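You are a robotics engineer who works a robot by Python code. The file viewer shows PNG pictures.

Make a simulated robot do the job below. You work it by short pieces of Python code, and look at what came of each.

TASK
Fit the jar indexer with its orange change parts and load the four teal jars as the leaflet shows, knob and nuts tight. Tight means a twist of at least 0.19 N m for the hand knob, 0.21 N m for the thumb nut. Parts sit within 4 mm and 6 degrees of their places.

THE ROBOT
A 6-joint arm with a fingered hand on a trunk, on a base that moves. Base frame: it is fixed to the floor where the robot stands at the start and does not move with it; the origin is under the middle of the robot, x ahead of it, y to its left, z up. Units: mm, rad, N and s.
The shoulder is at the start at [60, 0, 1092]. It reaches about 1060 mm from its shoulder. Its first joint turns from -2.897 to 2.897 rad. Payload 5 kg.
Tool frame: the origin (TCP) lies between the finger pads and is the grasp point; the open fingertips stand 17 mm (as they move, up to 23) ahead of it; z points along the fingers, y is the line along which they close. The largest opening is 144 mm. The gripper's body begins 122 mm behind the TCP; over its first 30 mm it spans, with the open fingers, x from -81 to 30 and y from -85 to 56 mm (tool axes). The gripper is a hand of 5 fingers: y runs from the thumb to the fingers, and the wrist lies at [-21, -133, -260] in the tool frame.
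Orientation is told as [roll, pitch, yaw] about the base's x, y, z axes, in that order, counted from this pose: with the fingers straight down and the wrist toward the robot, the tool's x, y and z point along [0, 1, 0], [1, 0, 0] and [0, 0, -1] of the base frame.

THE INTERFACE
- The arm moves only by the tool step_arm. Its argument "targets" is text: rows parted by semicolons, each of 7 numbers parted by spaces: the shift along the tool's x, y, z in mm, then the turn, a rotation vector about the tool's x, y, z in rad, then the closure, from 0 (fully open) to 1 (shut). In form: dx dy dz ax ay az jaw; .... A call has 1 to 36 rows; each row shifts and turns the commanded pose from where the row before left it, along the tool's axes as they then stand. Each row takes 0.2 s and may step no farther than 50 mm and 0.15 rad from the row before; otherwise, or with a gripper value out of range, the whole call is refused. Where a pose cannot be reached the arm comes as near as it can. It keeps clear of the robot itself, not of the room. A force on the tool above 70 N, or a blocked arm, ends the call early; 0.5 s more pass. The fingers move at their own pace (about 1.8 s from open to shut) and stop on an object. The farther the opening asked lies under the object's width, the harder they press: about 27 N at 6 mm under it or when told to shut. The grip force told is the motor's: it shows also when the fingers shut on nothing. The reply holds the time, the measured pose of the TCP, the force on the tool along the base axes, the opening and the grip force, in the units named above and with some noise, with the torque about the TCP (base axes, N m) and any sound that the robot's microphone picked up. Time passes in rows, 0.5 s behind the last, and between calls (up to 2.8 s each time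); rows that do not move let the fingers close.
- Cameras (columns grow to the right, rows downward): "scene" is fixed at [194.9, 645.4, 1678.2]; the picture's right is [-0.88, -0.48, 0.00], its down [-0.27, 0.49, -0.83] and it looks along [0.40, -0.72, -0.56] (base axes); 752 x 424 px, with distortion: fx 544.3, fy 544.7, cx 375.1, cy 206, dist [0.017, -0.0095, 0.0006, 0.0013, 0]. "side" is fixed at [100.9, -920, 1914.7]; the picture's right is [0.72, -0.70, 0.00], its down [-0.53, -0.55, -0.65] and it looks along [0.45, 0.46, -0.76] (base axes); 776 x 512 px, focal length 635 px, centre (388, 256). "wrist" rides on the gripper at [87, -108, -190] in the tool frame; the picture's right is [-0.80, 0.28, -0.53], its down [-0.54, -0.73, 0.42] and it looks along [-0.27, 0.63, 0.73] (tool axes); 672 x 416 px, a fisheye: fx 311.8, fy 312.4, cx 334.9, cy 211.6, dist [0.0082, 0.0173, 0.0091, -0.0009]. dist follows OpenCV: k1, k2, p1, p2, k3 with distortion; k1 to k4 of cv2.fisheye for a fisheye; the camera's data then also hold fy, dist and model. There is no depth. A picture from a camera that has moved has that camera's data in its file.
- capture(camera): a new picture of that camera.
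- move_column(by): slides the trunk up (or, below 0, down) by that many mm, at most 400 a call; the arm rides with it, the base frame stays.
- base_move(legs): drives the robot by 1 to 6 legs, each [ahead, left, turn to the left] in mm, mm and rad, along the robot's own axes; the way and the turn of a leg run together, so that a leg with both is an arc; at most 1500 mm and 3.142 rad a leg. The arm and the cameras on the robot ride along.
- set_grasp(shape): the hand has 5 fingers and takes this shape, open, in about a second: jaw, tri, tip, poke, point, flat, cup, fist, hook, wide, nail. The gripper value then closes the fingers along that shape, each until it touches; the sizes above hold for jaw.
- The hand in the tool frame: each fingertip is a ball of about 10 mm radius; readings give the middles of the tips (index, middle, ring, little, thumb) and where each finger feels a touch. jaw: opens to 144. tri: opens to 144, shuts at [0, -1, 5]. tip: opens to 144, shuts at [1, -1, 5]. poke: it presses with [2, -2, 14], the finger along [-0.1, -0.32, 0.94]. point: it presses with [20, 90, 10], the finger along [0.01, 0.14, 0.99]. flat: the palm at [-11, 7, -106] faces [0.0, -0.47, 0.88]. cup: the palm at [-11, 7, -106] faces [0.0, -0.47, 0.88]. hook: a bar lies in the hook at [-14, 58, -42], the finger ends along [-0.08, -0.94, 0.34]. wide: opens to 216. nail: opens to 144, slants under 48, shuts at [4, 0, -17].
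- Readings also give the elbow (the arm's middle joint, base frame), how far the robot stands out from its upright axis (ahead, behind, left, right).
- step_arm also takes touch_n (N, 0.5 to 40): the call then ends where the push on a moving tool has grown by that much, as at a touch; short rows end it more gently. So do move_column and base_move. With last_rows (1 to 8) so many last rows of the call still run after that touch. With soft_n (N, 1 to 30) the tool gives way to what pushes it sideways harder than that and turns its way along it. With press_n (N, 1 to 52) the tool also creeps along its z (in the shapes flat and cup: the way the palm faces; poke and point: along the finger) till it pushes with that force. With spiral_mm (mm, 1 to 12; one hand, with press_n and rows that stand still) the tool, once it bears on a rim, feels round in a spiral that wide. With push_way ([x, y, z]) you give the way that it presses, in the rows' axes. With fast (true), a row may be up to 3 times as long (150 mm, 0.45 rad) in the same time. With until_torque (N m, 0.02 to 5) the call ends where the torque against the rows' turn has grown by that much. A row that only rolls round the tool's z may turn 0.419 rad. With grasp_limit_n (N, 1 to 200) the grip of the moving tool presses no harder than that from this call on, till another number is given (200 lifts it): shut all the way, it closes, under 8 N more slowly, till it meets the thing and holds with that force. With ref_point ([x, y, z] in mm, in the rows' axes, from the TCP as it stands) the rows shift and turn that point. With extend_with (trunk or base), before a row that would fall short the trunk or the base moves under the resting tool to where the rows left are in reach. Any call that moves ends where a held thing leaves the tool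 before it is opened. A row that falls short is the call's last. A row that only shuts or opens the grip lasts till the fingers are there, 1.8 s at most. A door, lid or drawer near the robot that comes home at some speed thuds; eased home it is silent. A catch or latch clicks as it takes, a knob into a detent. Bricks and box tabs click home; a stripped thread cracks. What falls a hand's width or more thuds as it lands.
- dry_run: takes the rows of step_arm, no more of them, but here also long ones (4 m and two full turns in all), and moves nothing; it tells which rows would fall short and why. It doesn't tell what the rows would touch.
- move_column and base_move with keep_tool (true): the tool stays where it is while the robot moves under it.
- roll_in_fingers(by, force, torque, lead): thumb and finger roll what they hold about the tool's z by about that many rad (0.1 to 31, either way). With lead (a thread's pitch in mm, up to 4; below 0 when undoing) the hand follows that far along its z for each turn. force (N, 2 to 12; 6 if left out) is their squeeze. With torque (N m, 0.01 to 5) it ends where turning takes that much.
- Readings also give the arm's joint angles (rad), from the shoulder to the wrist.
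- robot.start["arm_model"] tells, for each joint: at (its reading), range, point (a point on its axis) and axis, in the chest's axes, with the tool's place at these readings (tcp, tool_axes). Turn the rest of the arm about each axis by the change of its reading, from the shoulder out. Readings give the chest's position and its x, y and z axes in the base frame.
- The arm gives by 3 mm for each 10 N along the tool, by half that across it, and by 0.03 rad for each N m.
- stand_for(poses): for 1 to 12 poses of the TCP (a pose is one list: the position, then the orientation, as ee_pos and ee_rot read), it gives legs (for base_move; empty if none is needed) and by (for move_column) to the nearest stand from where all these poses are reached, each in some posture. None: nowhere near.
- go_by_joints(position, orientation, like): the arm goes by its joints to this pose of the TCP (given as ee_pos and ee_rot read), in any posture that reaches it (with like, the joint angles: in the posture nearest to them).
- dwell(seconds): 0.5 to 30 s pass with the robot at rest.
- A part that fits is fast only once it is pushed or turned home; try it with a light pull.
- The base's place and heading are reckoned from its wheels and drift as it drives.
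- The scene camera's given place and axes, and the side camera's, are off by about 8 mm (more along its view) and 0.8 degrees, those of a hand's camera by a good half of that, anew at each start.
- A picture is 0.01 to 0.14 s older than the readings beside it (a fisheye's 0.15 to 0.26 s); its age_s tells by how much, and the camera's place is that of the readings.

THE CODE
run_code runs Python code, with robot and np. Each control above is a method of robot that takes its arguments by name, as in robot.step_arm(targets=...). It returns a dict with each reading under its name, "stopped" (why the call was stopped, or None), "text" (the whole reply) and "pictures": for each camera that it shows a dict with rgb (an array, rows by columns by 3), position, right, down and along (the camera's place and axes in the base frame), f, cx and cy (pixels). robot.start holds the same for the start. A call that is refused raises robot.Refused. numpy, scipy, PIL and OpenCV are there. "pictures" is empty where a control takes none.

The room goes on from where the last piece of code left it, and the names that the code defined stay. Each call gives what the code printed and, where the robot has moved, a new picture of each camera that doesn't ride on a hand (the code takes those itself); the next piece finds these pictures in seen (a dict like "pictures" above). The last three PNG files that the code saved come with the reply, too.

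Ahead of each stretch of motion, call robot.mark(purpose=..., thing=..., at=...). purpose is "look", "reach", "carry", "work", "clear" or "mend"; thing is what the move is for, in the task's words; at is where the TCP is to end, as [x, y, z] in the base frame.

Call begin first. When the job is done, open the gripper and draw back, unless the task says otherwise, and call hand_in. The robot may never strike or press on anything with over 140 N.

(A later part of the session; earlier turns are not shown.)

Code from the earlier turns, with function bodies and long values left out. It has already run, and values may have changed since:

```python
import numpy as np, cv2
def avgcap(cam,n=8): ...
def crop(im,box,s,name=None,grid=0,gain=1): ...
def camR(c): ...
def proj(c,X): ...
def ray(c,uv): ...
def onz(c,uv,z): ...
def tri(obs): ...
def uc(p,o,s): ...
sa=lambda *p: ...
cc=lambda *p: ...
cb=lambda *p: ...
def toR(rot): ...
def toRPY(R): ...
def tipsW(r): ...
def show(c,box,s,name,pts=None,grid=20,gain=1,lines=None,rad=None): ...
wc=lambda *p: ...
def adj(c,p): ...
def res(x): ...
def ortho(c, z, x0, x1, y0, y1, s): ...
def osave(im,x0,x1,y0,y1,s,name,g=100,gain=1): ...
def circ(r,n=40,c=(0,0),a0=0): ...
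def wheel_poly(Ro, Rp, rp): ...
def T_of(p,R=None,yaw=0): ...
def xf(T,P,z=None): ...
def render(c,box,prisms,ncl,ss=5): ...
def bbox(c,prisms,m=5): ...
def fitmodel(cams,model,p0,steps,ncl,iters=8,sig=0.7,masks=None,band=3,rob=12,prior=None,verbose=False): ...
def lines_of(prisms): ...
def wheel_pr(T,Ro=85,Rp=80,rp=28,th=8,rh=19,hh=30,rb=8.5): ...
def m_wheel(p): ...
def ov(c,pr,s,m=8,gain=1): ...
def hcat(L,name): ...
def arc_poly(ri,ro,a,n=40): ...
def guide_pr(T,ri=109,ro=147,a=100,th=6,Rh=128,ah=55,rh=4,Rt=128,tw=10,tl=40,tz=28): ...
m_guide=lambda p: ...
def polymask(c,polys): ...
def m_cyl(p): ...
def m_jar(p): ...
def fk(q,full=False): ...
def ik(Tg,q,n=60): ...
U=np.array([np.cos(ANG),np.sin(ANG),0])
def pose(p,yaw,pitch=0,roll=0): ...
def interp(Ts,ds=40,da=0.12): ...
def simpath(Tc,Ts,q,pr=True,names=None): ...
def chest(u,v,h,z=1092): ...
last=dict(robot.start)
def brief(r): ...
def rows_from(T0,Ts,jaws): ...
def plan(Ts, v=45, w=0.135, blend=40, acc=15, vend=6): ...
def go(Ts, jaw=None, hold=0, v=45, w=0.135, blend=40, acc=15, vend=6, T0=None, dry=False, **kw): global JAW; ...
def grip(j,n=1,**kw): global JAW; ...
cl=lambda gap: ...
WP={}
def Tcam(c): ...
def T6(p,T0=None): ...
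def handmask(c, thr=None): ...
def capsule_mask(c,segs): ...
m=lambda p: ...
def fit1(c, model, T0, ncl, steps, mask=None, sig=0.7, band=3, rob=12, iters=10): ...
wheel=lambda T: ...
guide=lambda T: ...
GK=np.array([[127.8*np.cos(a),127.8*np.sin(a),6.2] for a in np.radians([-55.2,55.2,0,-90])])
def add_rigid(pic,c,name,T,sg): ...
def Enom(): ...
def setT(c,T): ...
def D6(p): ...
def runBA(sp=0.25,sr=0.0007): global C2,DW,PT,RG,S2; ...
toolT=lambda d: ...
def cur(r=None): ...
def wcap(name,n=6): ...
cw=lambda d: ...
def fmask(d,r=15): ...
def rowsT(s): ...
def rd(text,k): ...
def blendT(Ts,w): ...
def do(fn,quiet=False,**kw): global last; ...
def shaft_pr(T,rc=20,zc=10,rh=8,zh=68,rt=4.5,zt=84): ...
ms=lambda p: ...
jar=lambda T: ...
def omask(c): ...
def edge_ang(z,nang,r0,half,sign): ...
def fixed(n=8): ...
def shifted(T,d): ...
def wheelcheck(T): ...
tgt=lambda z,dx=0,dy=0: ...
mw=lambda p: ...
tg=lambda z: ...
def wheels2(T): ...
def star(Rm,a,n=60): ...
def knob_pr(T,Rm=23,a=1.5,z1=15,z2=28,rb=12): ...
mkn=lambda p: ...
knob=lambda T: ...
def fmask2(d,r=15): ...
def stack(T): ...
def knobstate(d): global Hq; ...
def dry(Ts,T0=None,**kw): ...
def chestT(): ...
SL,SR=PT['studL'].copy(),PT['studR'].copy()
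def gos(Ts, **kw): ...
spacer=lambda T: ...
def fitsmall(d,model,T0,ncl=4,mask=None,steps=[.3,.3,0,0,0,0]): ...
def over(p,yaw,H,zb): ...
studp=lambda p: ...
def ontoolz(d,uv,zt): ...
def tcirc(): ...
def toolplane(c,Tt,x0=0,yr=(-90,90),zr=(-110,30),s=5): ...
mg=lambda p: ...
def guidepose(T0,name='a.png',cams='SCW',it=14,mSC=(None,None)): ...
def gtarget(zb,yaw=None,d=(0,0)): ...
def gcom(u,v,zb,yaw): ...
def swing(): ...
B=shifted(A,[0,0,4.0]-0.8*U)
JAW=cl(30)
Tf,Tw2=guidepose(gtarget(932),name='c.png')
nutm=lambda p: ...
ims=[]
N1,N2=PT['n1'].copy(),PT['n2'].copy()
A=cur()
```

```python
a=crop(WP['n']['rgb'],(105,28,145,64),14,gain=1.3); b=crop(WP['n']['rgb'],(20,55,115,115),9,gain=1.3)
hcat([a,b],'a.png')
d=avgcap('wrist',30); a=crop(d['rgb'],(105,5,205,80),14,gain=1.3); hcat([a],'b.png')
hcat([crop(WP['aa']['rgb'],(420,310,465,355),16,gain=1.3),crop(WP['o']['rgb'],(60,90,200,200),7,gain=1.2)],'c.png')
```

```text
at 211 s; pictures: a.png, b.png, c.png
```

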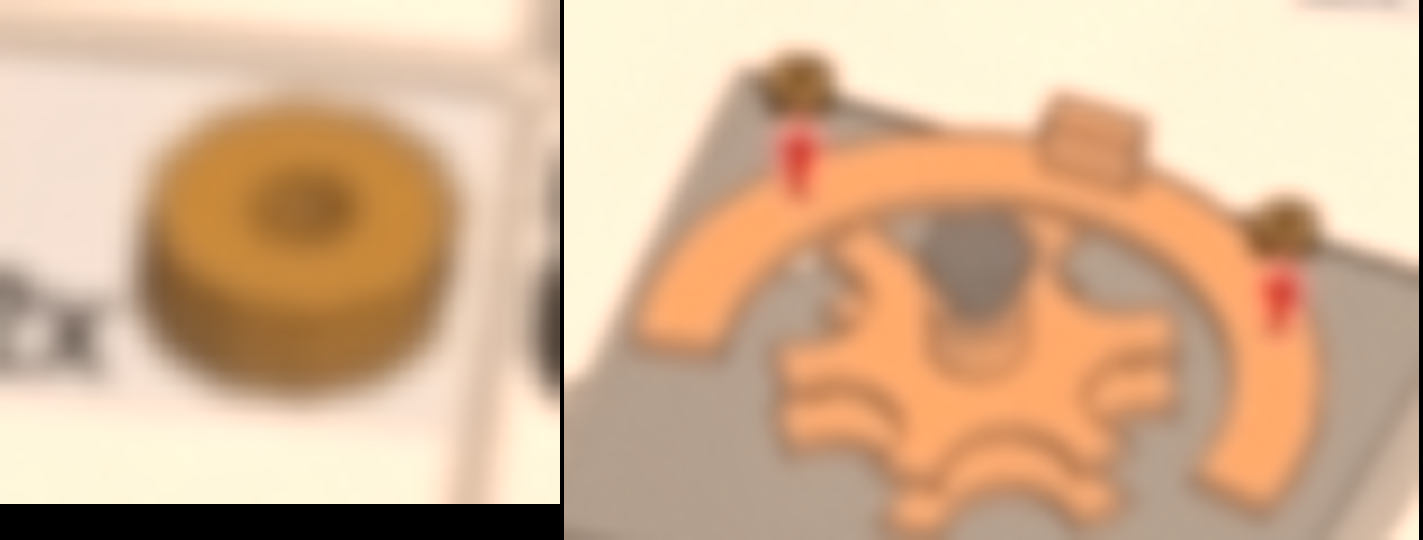

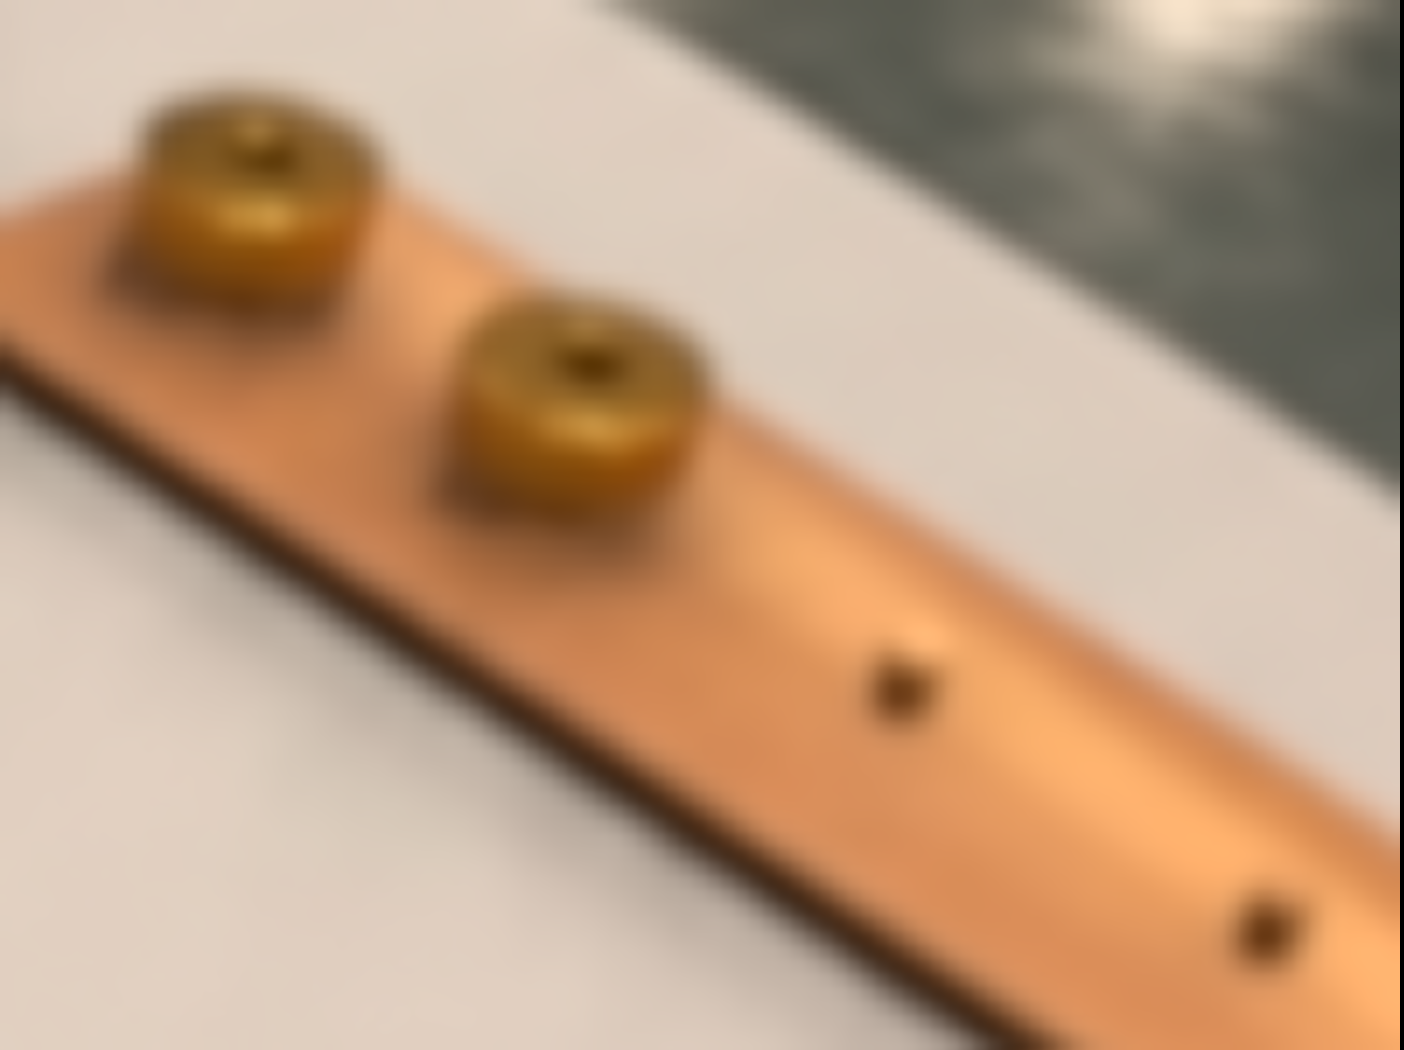

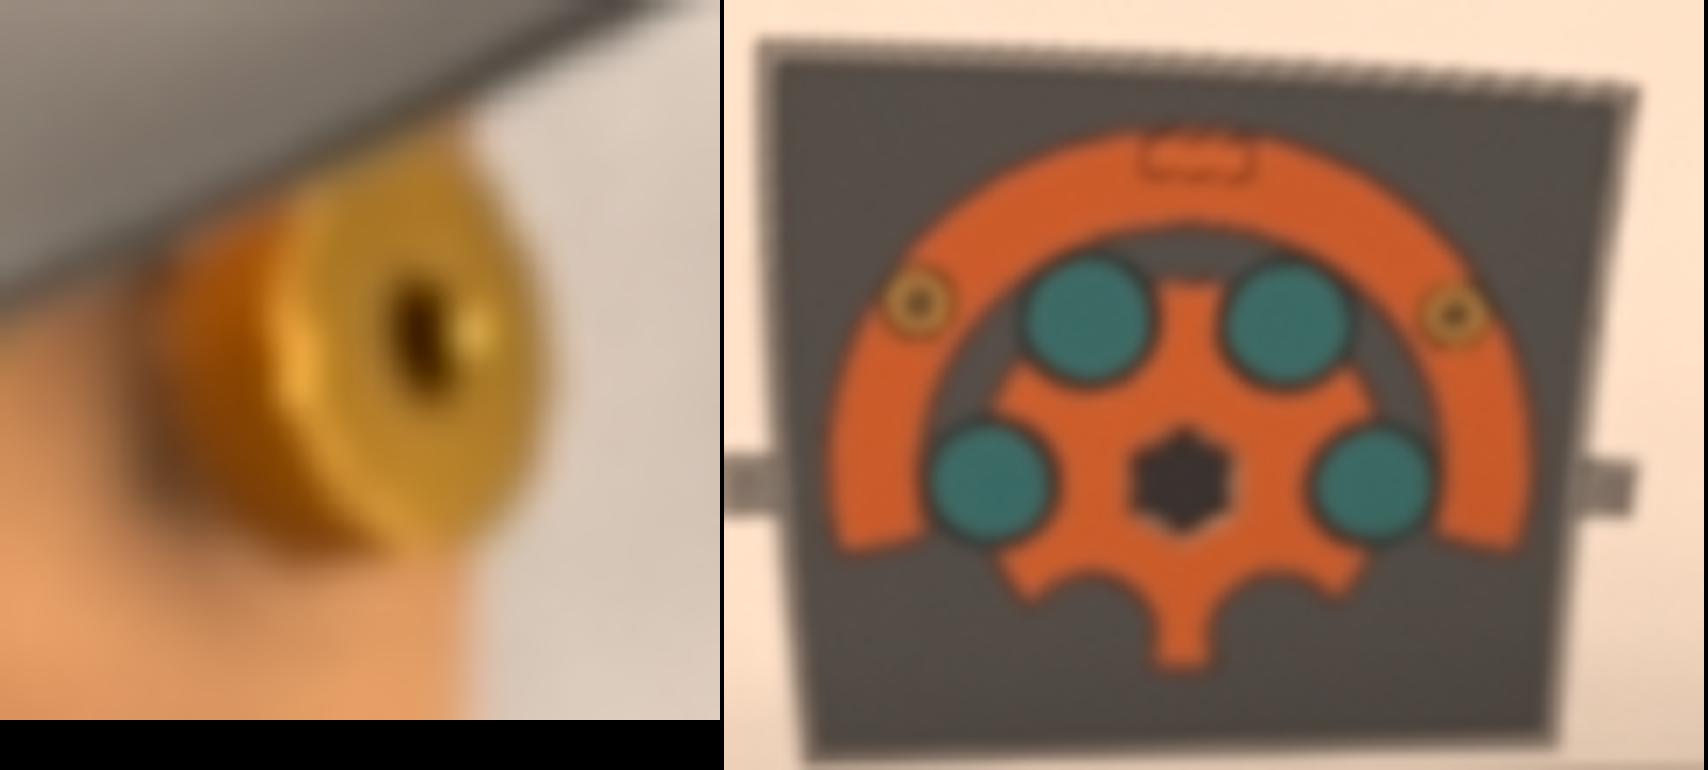

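```python
A=cur()
Ts=[shifted(A,[0,0,38]-8*U),pose([850,-370,1075],-165),pose([790,-490,1125],-80),pose([700,-600,1110],-25),pose([*N1[:2],1072],-10)]
simpath(chestT(),[A]+Ts,np.array(last['joint angles']))
robot.mark(purpose='reach',thing='first thumb nut',at=[608,-610,885])
r=gos(Ts,v=48,w=0.145,blend=[16,50,70,50],jaw=cl(60))
if r and not r['stopped'] and 'out of reach' not in r['text']:
    do('set_grasp',shape='tip'); JAW=0
    do('move_column',by=-135)
    d=cw(wcap('ak'))
    nut=lambda T:[(T,circ(13.6),4,15,1,2),(T,circ(3.8,16),15,15,None,3)]
    T=fitsmall(d,nut,T_of(N1-[0,0,15]),mask=fmask2(d,12)); Hn=np.linalg.inv(d['T'])@T; print(T[:3,3],(cur()@Hn)[:3,3])
    hcat([ov(d,nut(T),10,m=12)],'a.png')
```

```text
0 err 0.1 smin 0.14 dq 0.08 [ 0.2   0.96  0.95 -1.01  2.6   2.14] elbow [ 670. -275. 1344.]
1 err 0.0 smin 0.16 dq 0.09 [ 0.17  0.56  1.39 -1.05  2.24  1.94] elbow [ 583. -251. 1451.]
2 err 0.0 smin 0.28 dq 0.11 [ 0.37 -0.05  2.07 -1.    1.04  1.15] elbow [ 385. -223. 1529.]
3 err 0.1 smin 0.18 dq 0.43 [ 1.04 -0.04  2.1   0.44  0.72 -1.22] elbow [ 376. -235. 1529.]
4 err 0.1 smin 0.29 dq 0.26 [ 1.3   0.01  2.14  0.54  1.   -1.9 ] elbow [ 376. -258. 1527.]
time_s 217.6 | ee_pos [608.6, -611.1, 1070.0] | ee_rot [0.001, -0.003, -0.174] | ft_force [-0.1, -0.2, -0.1] | wrist_torque [0.01, 0.02, 0.02] | finger_gap 60.0 | gripper_force 0.2 | stopped None
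    fingertips: [[13.0, 40.3, 6.7], [-11.8, 39.8, 5.5], [-36.2, -9.1, -77.3], [-51.9, -11.5, -87.8], [-0.2, -41.5, 5.1]]
    joints allow a turn about the tool's z of: [0.524, -1.222]
    meas [ 608.6 -610.1 1070. ] [ 0.09 -0.16 -9.95] cmd [ 608.3 -610.1 1071.5] [ 0.02 -0.04 -9.99]
time_s 218.4 | ee_pos [608.6, -611.1, 1070.1] | ee_rot [0.001, -0.003, -0.174] | ft_force [1.0, 0.1, -0.2] | wrist_torque [0.02, -0.02, 0.02] | finger_gap 139.5 | gripper_force 0.0 | stopped None
    fingertips: [[0.8, 82.1, 4.6], [-13.3, -4.3, -61.2], [-36.2, -9.1, -77.3], [-51.9, -11.5, -87.8], [-0.1, -81.6, 2.8]]
    meas [ 608.5 -610.2 1070.1] [ 0.08 -0.17 -9.96] cmd [ 608.3 -610.1 1071.2] [ 0.04 -0.07 -9.98]
time_s 220.6 | ee_pos [608.8, -609.3, 935.7] | ee_rot [0.001, -0.003, -0.174] | ft_force [0.1, -0.1, -0.6] | wrist_torque [0.01, 0.03, 0.0] | finger_gap 138.6 | gripper_force 0.1 | stopped None
    fingertips: [[-0.3, 81.4, 3.8], [-12.8, -6.2, -66.0], [-36.2, -9.1, -77.3], [-51.9, -11.5, -87.8], [-0.1, -83.1, 2.7]]
    meas [ 608.2 -609.7  936.2] [ 0.12 -0.23 -9.95] cmd [ 608.2 -609.7  936.2] [ 0.12 -0.23 -9.95]
[ 608.5982604  -610.09601489  867.50508969] [ 609.09494777 -609.79996082  867.04056362]
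at 221 s; pictures: scene, side, w.png, a.png
```

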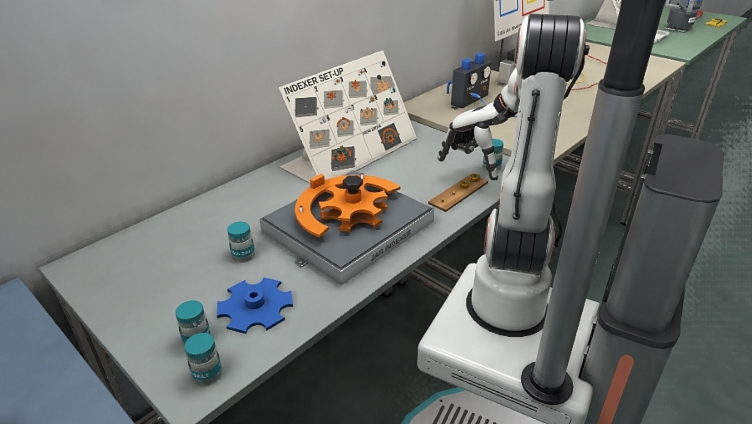

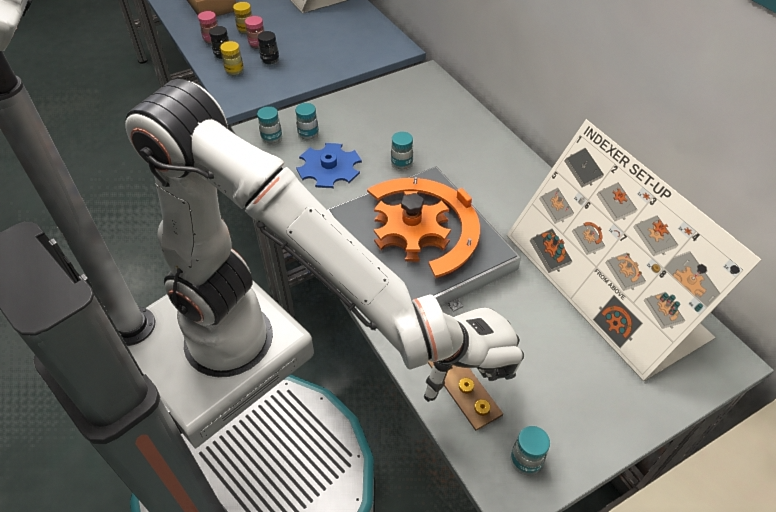

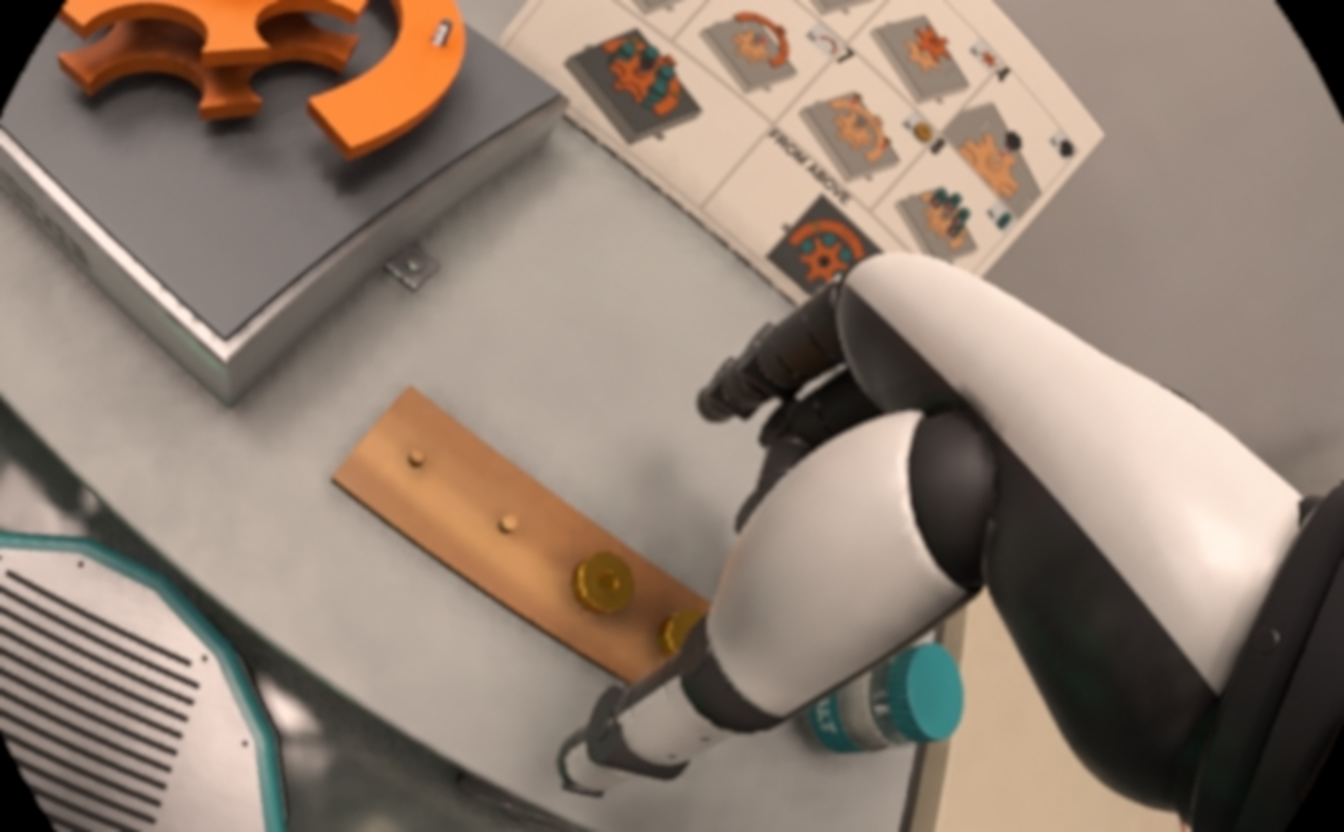

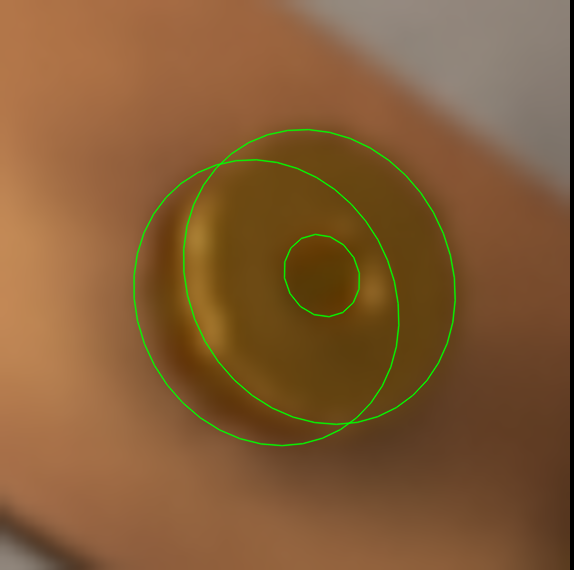

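```python
c0=((cur()@Hn)[:3,3]+T[:3,3])/2
B=pose([c0[0],c0[1],894],-10)@T_of([0.3,0.6,0])
r=go([shifted(B,[0,0,14]),B],jaw=[cl(45),cl(38)],v=8,acc=5,vend=4,blend=5,grasp_limit_n=12)
r=go([shifted(B,[0,0,-11.5])],v=2.2,acc=2,vend=2,touch_n=2.5)
d=cw(wcap('al'))
T=fitsmall(d,nut,T_of(N1-[0,0,15]),mask=fmask2(d,11)); Hn=np.linalg.inv(d['T'])@T; print('nut in tool',Hn[:3,3])
hcat([ov(d,nut(T),10,m=18,gain=1.4)],'a.png')
```

```text
time_s 222.5 | ee_pos [610.0, -609.7, 893.1] | ee_rot [-0.002, 0.004, -0.175] | ft_force [-0.8, 0.0, -0.1] | wrist_torque [0.0, 0.01, 0.01] | finger_gap 45.6 | gripper_force 2.1 | stopped None
    fingertips: [[0.9, 29.4, 4.5], [-13.0, -5.6, -66.9], [-36.1, -9.8, -79.7], [-51.9, -11.5, -87.8], [0.0, -33.3, 3.5]]
    joints allow a turn about the tool's z of: [0.524, -1.222]
    meas [ 609.4 -608.6  893.1] [-0.04  0.22 -9.98] cmd [ 609.5 -609.5  893.8] [ -0.01   0.05 -10.  ]
time_s 224.5 | ee_pos [610.8, -610.7, 884.2] | ee_rot [-0.002, 0.002, -0.175] | ft_force [1.0, 0.2, 1.5] | wrist_torque [-0.02, -0.07, 0.01] | finger_gap 35.4 | gripper_force 0.0 | stopped stopped in row 6: the force on the tool changed by as much as was asked; the commanded pose now lies on the row's line, as far along as the tool got
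    fingertips: [[-0.5, 29.5, 5.3], [-11.6, -5.1, -67.2], [-34.9, -10.5, -79.4], [-51.0, -12.1, -87.5], [-0.5, -29.3, 5.0]]
    touch: [[0.2, 29.4, 15.4], -, -, -, -]
    joints allow a turn about the tool's z of: [0.524, -1.222]
    stopped in row 6: the force on the tool changed by as much as was asked; the commanded pose now lies on the row's line, as far along as the tool got
    meas [ 609.6 -611.1  883.8] [-0.12  0.09 -9.98] cmd [ 609.6 -611.1  883.8] [-0.12  0.09 -9.98]
nut in tool [-0.48741224  0.33906572 14.87745772]
at 224 s; pictures: scene, side, w.png, a.png
```

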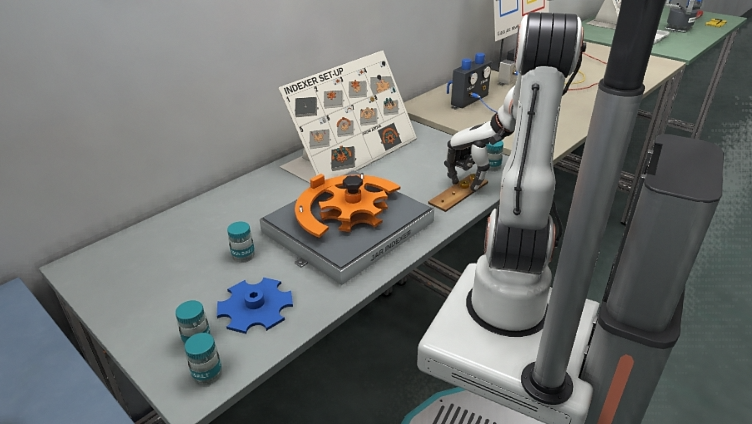

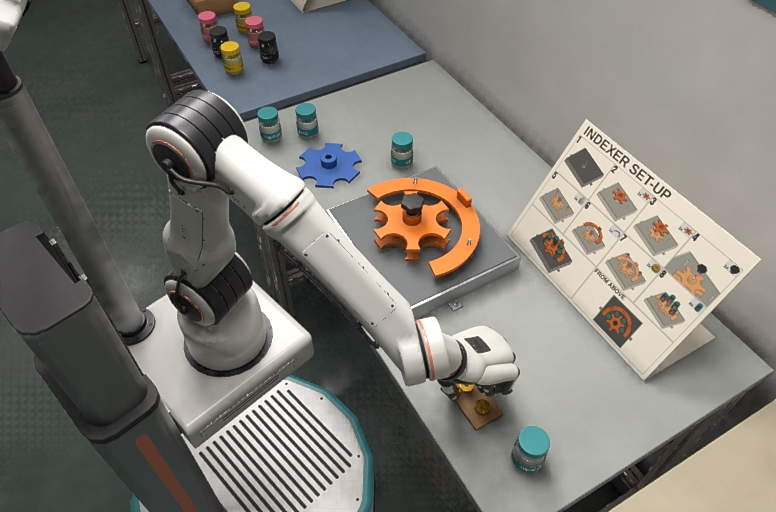

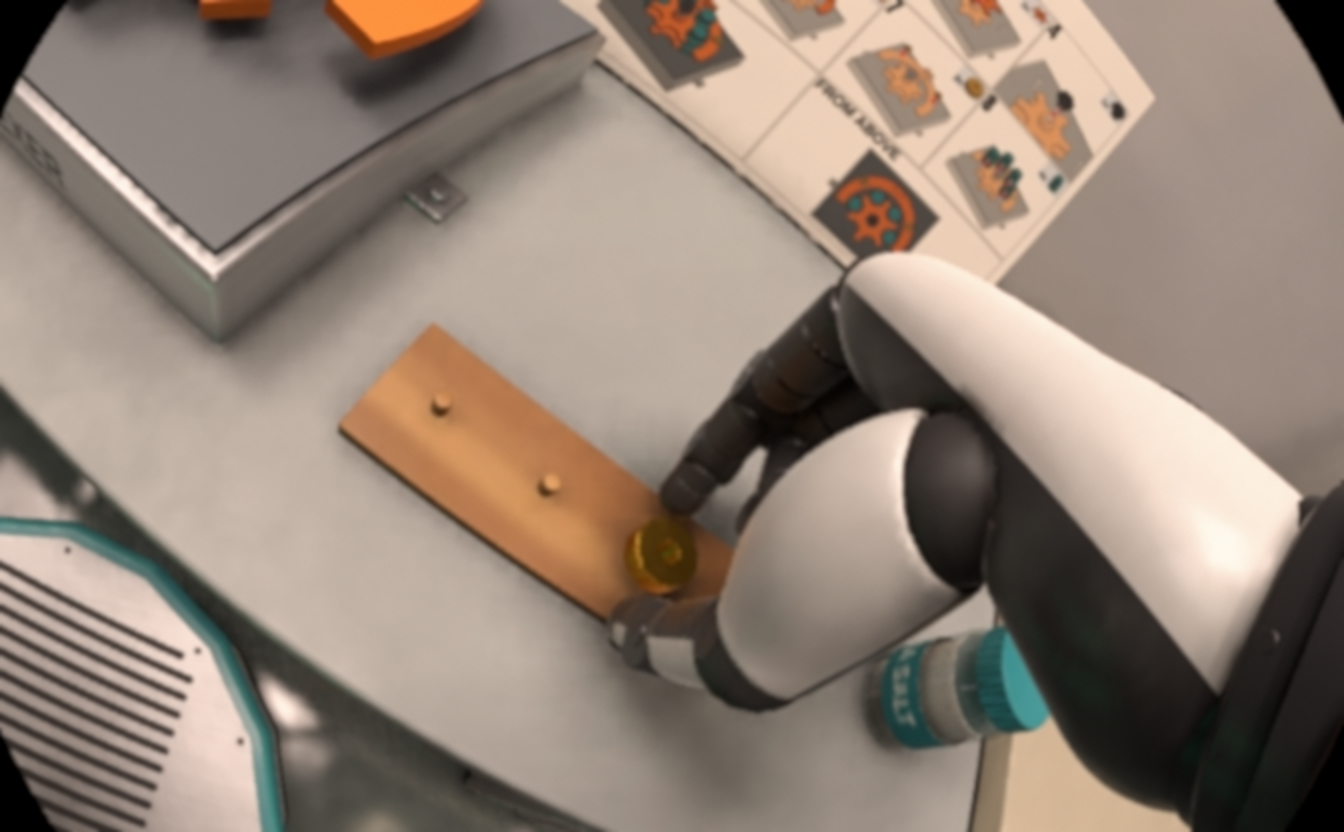

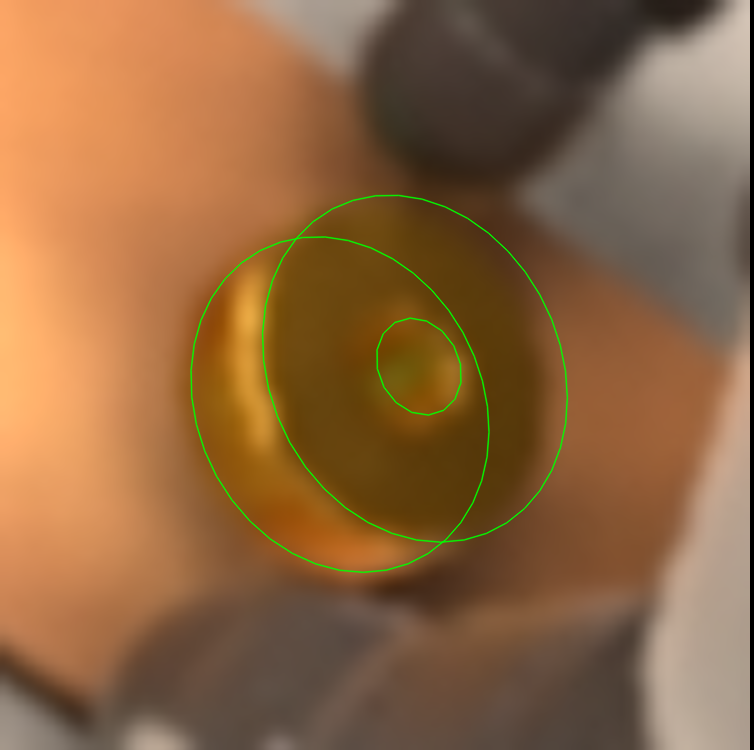

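```python
import inspect
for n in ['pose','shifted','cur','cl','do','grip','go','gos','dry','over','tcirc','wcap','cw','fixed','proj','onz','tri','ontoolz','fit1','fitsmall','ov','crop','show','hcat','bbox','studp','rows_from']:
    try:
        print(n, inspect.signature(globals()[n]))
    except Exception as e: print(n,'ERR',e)
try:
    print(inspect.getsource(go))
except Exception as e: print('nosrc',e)
print(last['text'])
print(cur())
d=wcap('n1b')
print(type(d), d.keys() if hasattr(d,'keys') else '')
```

```text
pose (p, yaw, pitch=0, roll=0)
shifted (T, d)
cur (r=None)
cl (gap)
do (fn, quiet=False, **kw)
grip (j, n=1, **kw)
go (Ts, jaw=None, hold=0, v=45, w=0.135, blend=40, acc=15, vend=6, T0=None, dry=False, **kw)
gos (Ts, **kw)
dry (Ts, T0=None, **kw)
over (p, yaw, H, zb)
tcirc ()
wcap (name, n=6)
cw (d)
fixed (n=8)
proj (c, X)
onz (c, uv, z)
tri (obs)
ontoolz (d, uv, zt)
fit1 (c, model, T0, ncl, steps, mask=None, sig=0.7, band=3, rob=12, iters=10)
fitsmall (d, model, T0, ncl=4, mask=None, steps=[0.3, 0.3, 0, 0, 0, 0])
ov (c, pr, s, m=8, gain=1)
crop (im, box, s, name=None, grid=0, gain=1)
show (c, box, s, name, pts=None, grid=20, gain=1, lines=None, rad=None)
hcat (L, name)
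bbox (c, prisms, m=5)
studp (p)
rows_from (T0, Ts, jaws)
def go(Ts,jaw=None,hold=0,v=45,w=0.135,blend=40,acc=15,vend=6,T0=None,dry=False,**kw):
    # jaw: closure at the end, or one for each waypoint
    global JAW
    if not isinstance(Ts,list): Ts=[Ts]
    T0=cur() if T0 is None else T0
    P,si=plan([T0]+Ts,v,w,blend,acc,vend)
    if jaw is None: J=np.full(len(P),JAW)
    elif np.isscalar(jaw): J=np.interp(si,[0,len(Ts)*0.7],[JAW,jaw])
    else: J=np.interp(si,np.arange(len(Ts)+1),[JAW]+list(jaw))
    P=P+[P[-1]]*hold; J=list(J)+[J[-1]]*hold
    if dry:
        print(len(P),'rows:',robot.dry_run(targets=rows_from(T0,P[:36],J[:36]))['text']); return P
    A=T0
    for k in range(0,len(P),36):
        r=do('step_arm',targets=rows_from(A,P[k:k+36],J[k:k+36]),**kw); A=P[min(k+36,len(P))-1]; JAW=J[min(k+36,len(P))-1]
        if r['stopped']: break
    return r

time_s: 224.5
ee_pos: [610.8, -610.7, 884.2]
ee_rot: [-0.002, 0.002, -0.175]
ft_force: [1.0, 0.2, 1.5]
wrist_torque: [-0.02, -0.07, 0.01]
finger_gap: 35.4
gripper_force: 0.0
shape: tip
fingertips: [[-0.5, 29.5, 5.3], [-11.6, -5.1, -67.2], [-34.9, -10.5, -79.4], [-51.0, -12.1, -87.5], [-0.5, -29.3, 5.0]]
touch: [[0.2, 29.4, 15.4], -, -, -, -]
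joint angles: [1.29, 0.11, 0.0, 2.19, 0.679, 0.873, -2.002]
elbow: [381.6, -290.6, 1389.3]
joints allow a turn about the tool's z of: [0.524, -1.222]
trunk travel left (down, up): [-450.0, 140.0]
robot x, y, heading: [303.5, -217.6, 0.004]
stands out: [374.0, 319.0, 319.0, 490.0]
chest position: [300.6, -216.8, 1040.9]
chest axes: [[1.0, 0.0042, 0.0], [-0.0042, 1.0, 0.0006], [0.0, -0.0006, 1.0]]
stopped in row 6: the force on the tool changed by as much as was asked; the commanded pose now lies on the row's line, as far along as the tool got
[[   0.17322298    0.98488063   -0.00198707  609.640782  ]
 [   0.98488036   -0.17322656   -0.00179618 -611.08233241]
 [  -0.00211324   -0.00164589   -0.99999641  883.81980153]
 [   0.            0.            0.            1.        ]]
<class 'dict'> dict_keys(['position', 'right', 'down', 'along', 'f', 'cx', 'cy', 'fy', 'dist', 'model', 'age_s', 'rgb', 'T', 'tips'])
at 224 s; pictures: w.png
```

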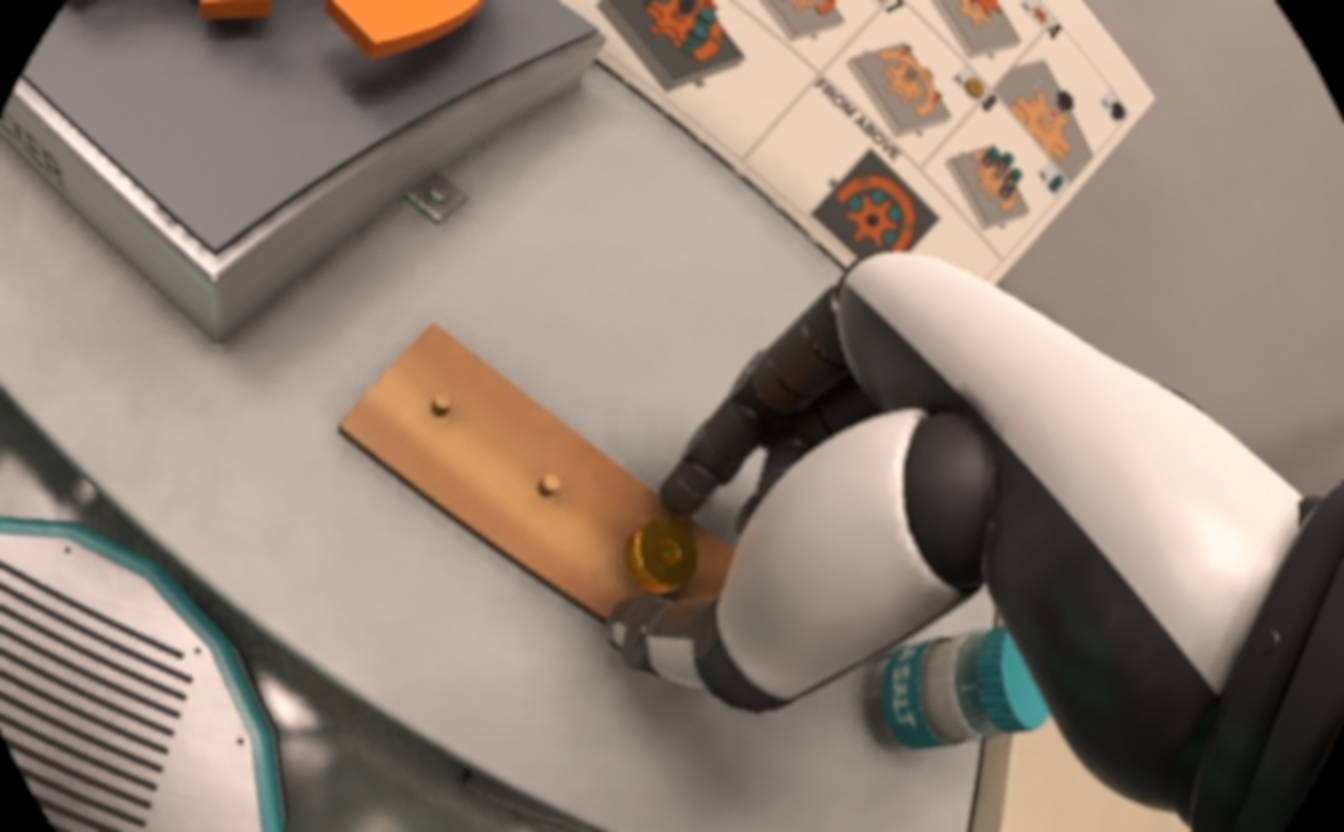

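```python
JAW=cl(15)
r=do('step_arm',targets='0.3 0 -0.6 0 0 0 %.4f; 0 0 0 0 0 0 %.4f; 0 0 0 0 0 0 %.4f'%(cl(30),JAW,JAW),grasp_limit_n=12)
print(r['text'])
d=wcap('n1c')
```

```text
time_s 225.8 | ee_pos [610.3, -610.2, 884.7] | ee_rot [-0.004, 0.004, -0.177] | ft_force [-1.6, -2.8, -0.9] | wrist_torque [-0.05, -0.01, -0.05] | finger_gap 33.0 | gripper_force 12.4 | stopped None
    mean force: [-0.87, -1.7, -0.08]
    fingertips: [[-0.4, 28.0, 6.2], [-12.3, -5.4, -79.4], [-36.8, -8.6, -90.1], [-52.6, -9.3, -97.4], [-0.2, -29.2, 4.8]]
    touch: [[-8.4, 28.7, 15.2], -, -, -, [-8.0, -30.6, 16.8]]
    joints allow a turn about the tool's z of: [0.524, -1.222]
    meas [ 609.5 -610.4  884.3] [ -0.14   0.21 -10.1 ] cmd [ 609.6 -610.7  884.4] [ -0.13   0.12 -10.01]
time_s: 225.8
ee_pos: [610.3, -610.2, 884.7]
ee_rot: [-0.004, 0.004, -0.177]
ft_force: [-1.6, -2.8, -0.9]
mean force: [-0.87, -1.7, -0.08]
wrist_torque: [-0.05, -0.01, -0.05]
finger_gap: 33.0
gripper_force: 12.4
shape: tip
fingertips: [[-0.4, 28.0, 6.2], [-12.3, -5.4, -79.4], [-36.8, -8.6, -90.1], [-52.6, -9.3, -97.4], [-0.2, -29.2, 4.8]]
touch: [[-8.4, 28.7, 15.2], -, -, -, [-8.0, -30.6, 16.8]]
joint angles: [1.29, 0.105, 0.0, 2.194, 0.677, 0.871, -1.997]
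elbow: [381.6, -285.7, 1391.8]
joints allow a turn about the tool's z of: [0.524, -1.222]
trunk travel left (down, up): [-450.0, 140.0]
robot x, y, heading: [303.5, -217.6, 0.004]
stands out: [373.0, 319.0, 319.0, 490.0]
chest position: [300.6, -217.1, 1040.9]
chest axes: [[1.0, 0.0042, 0.0], [-0.0042, 1.0, 0.0008], [0.0, -0.0008, 1.0]]
at 226 s; pictures: scene, side, w.png
```

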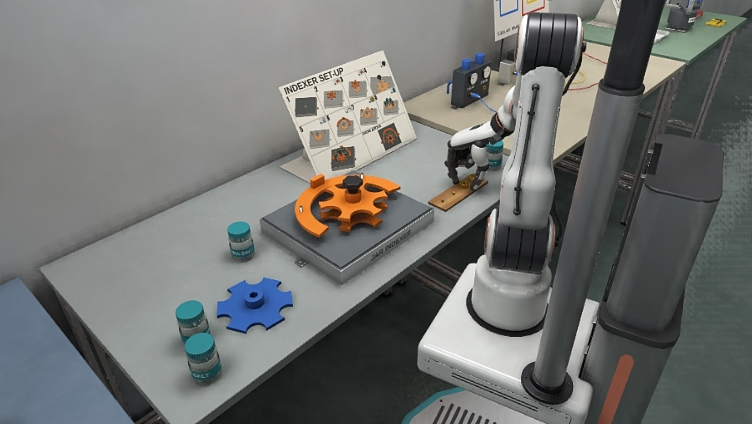

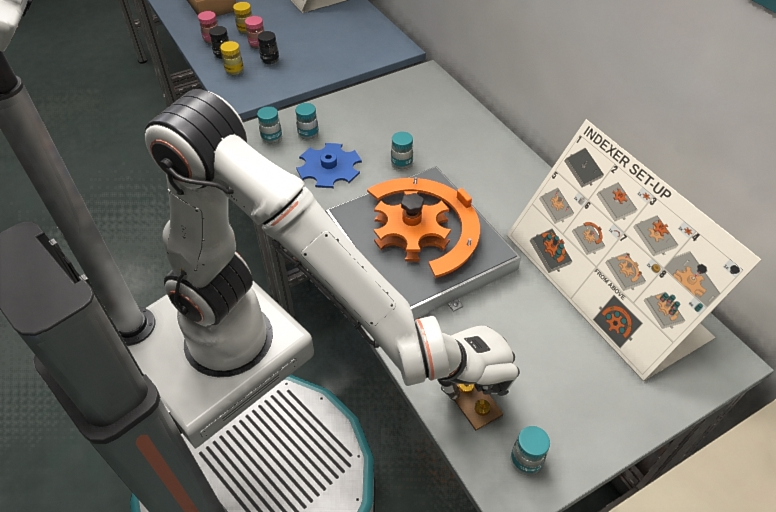

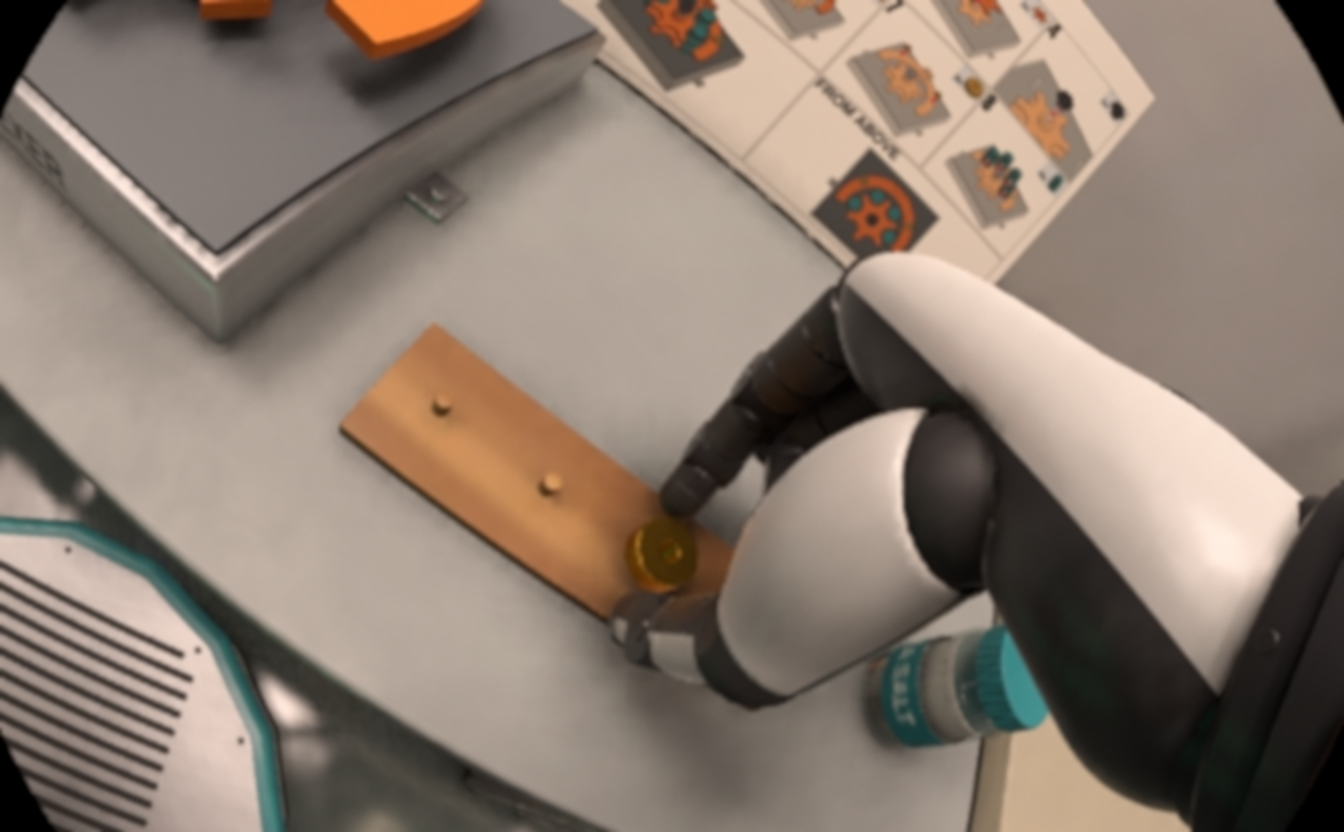

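```python
JAW=cl(15)
r=do('step_arm',targets='0 0 -0.8 0 0 0 %.4f; 0 0 -0.9 0 0 0 %.4f; 0 0 0 0 0 0 %.4f; 0 0 0 0 0 0 %.4f; 0 0 0 0 0 0 %.4f'%(cl(36),cl(36),cl(36),JAW,JAW),grasp_limit_n=12)
d=wcap('n1d')
```

```text
time_s 228.0 | ee_pos [609.5, -610.6, 886.7] | ee_rot [-0.002, 0.004, -0.175] | ft_force [-0.7, 0.4, -0.1] | wrist_torque [0.0, -0.03, -0.02] | finger_gap 23.3 | gripper_force 11.7 | stopped None
    mean force: [0.07, 0.04, 0.26]
    fingertips: [[1.2, 19.5, 5.3], [-12.1, -4.6, -76.7], [-34.8, -8.9, -87.9], [-50.9, -10.1, -95.5], [0.6, -21.4, 4.0]]
    touch: [[-1.4, 12.7, 6.0], -, -, -, [3.3, -14.6, 4.3]]
    joints allow a turn about the tool's z of: [0.524, -1.222]
    meas [ 608.8 -610.7  887. ] [-0.09  0.2  -9.99] cmd [ 609.4 -610.7  886.3] [ -0.12   0.14 -10.  ]
at 228 s; pictures: scene, side, w.png
```

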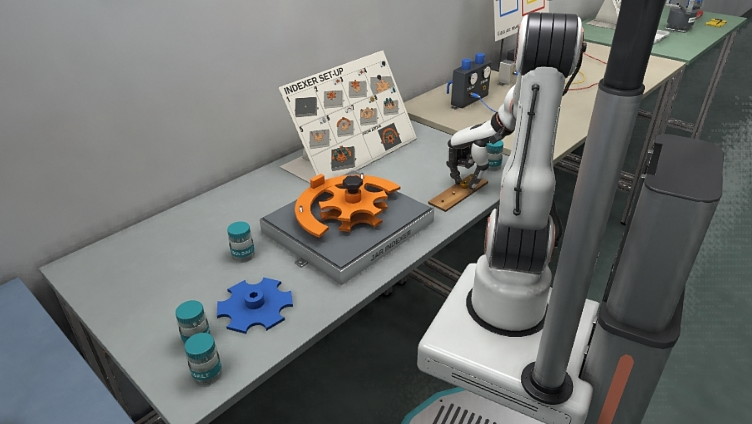

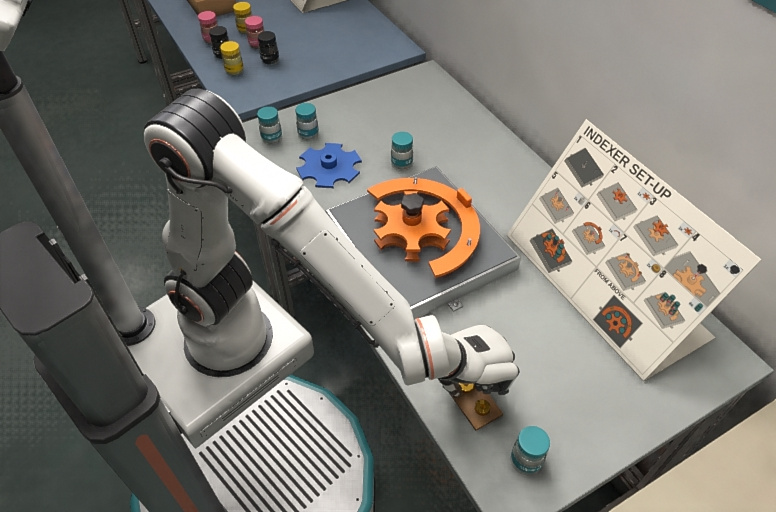

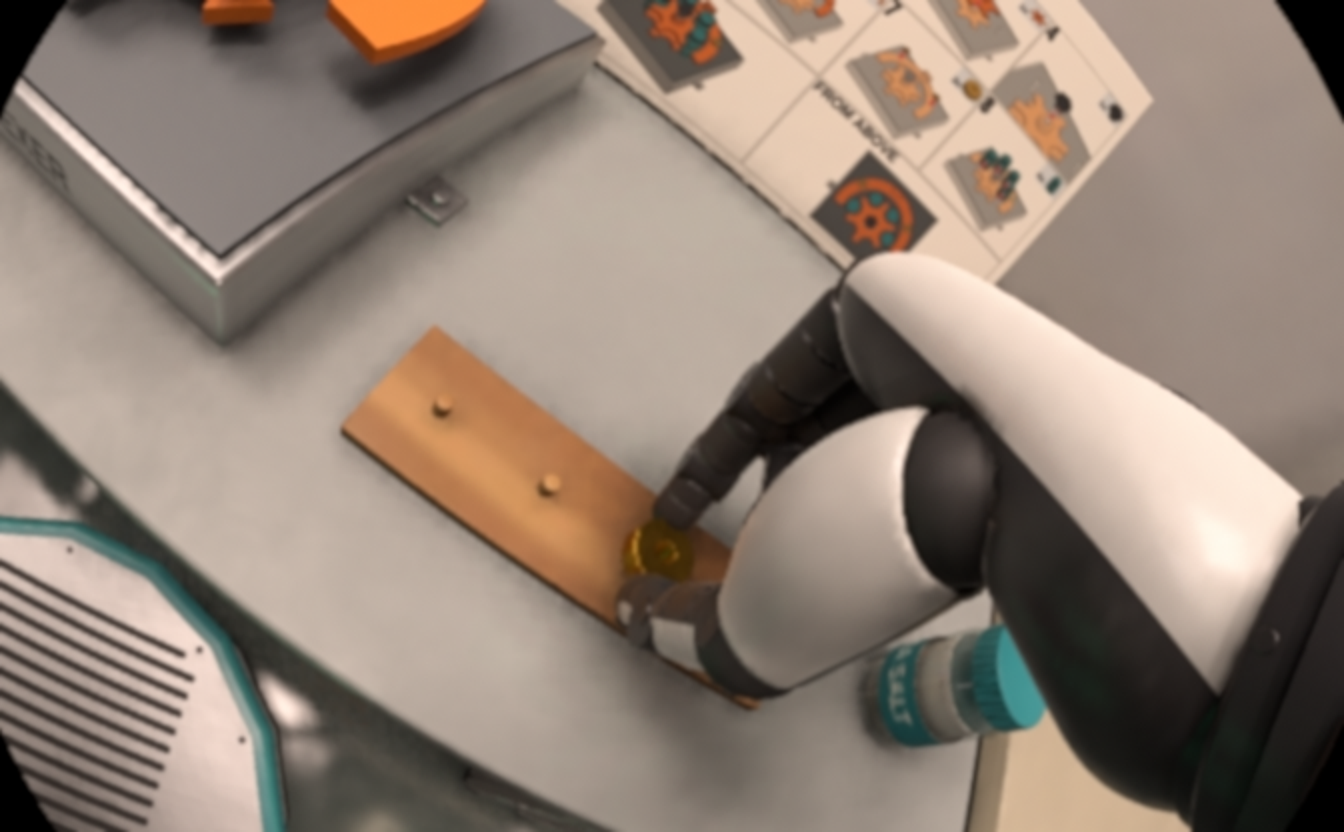

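```python
Hn=T_of([0.9,-0.9,18.8])
B=over(SL,40.4,Hn,952.8+9)
print(B[:3,3])
robot.mark(purpose='carry',thing='first thumb nut',at=[float(x) for x in shifted(B,[0,0,-16])[:3,3]])
T0=cur()
path=[shifted(T0,[0,0,60]),pose([700,-540,1030],-5),pose([830,-400,1060],15),shifted(B,[0,0,70]),B]
P,si=plan([T0]+path,45,.135,40,7,4)
print(len(P)); print(dry(P))
print([np.round(p[:3,3]) for p in P[:6]])
```

```text
[ 879.76929273 -216.26737189  980.6       ]
21
every row is in reach
fingertips at the last pose, as now bent (base frame): [[895.0, -202.0, 975.0], [884.0, -229.0, 1058.0], [896.0, -249.0, 1069.0], [906.0, -262.0, 1077.0], [863.0, -230.0, 977.0]]
[array([ 609., -611.,  892.]), array([ 609., -611.,  904.]), array([ 610., -611.,  922.]), array([ 616., -606.,  946.]), array([ 633., -592.,  969.]), array([ 658., -573.,  991.])]
at 228 s; pictures: scene, side
```

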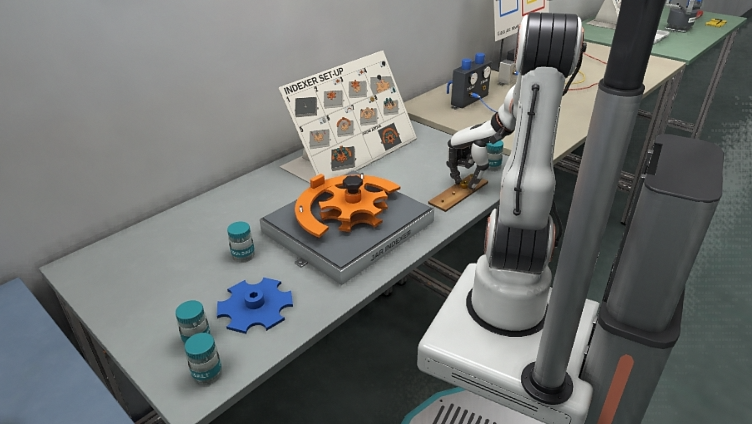

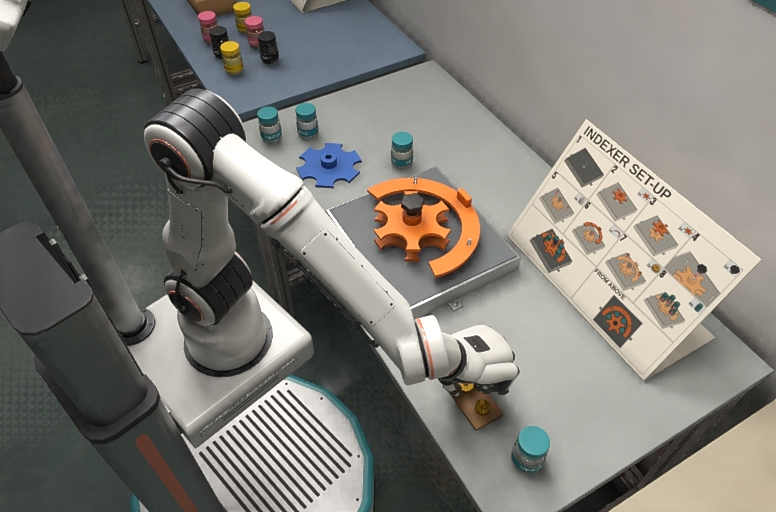

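```python
r=go(path,acc=7,vend=4,hold=2)
d=wcap('n1e'); Sn,Cn=fixed()
TN=cur()@Hn; TNw=T_of(TN[:3,3])
mod=nut(TNw)+studp(SL)
hcat([show(Sn,bbox(Sn,mod,14),10,None,grid=10),show(Cn,bbox(Cn,mod,14),10,None,grid=10)],'a.png')
crop(d['rgb'],(270,220,400,340),8,'b.png',grid=10)
```

```text
time_s 233.3 | ee_pos [882.0, -214.9, 981.8] | ee_rot [0.003, 0.0, 0.708] | ft_force [0.0, -1.0, -0.3] | wrist_torque [0.01, 0.01, -0.01] | finger_gap 23.3 | gripper_force 12.2 | stopped None
    mean force: [-0.12, 0.18, -0.38]
    fingertips: [[1.2, 19.5, 5.3], [-11.9, -4.2, -82.6], [-36.3, -6.4, -92.1], [-53.5, -7.6, -100.0], [0.6, -21.4, 4.0]]
    touch: [[0.1, 13.0, 5.9], -, -, -, [1.7, -14.1, 4.4]]
    joints allow a turn about the tool's z of: [0.524, -1.222]
    meas [ 881.3 -215.   980.8] [ 0.2   0.05 40.51] cmd [ 880.2 -216.   980.7] [ 0.05  0.01 40.43]
at 233 s; pictures: scene, side, w.png, a.png, b.png
```

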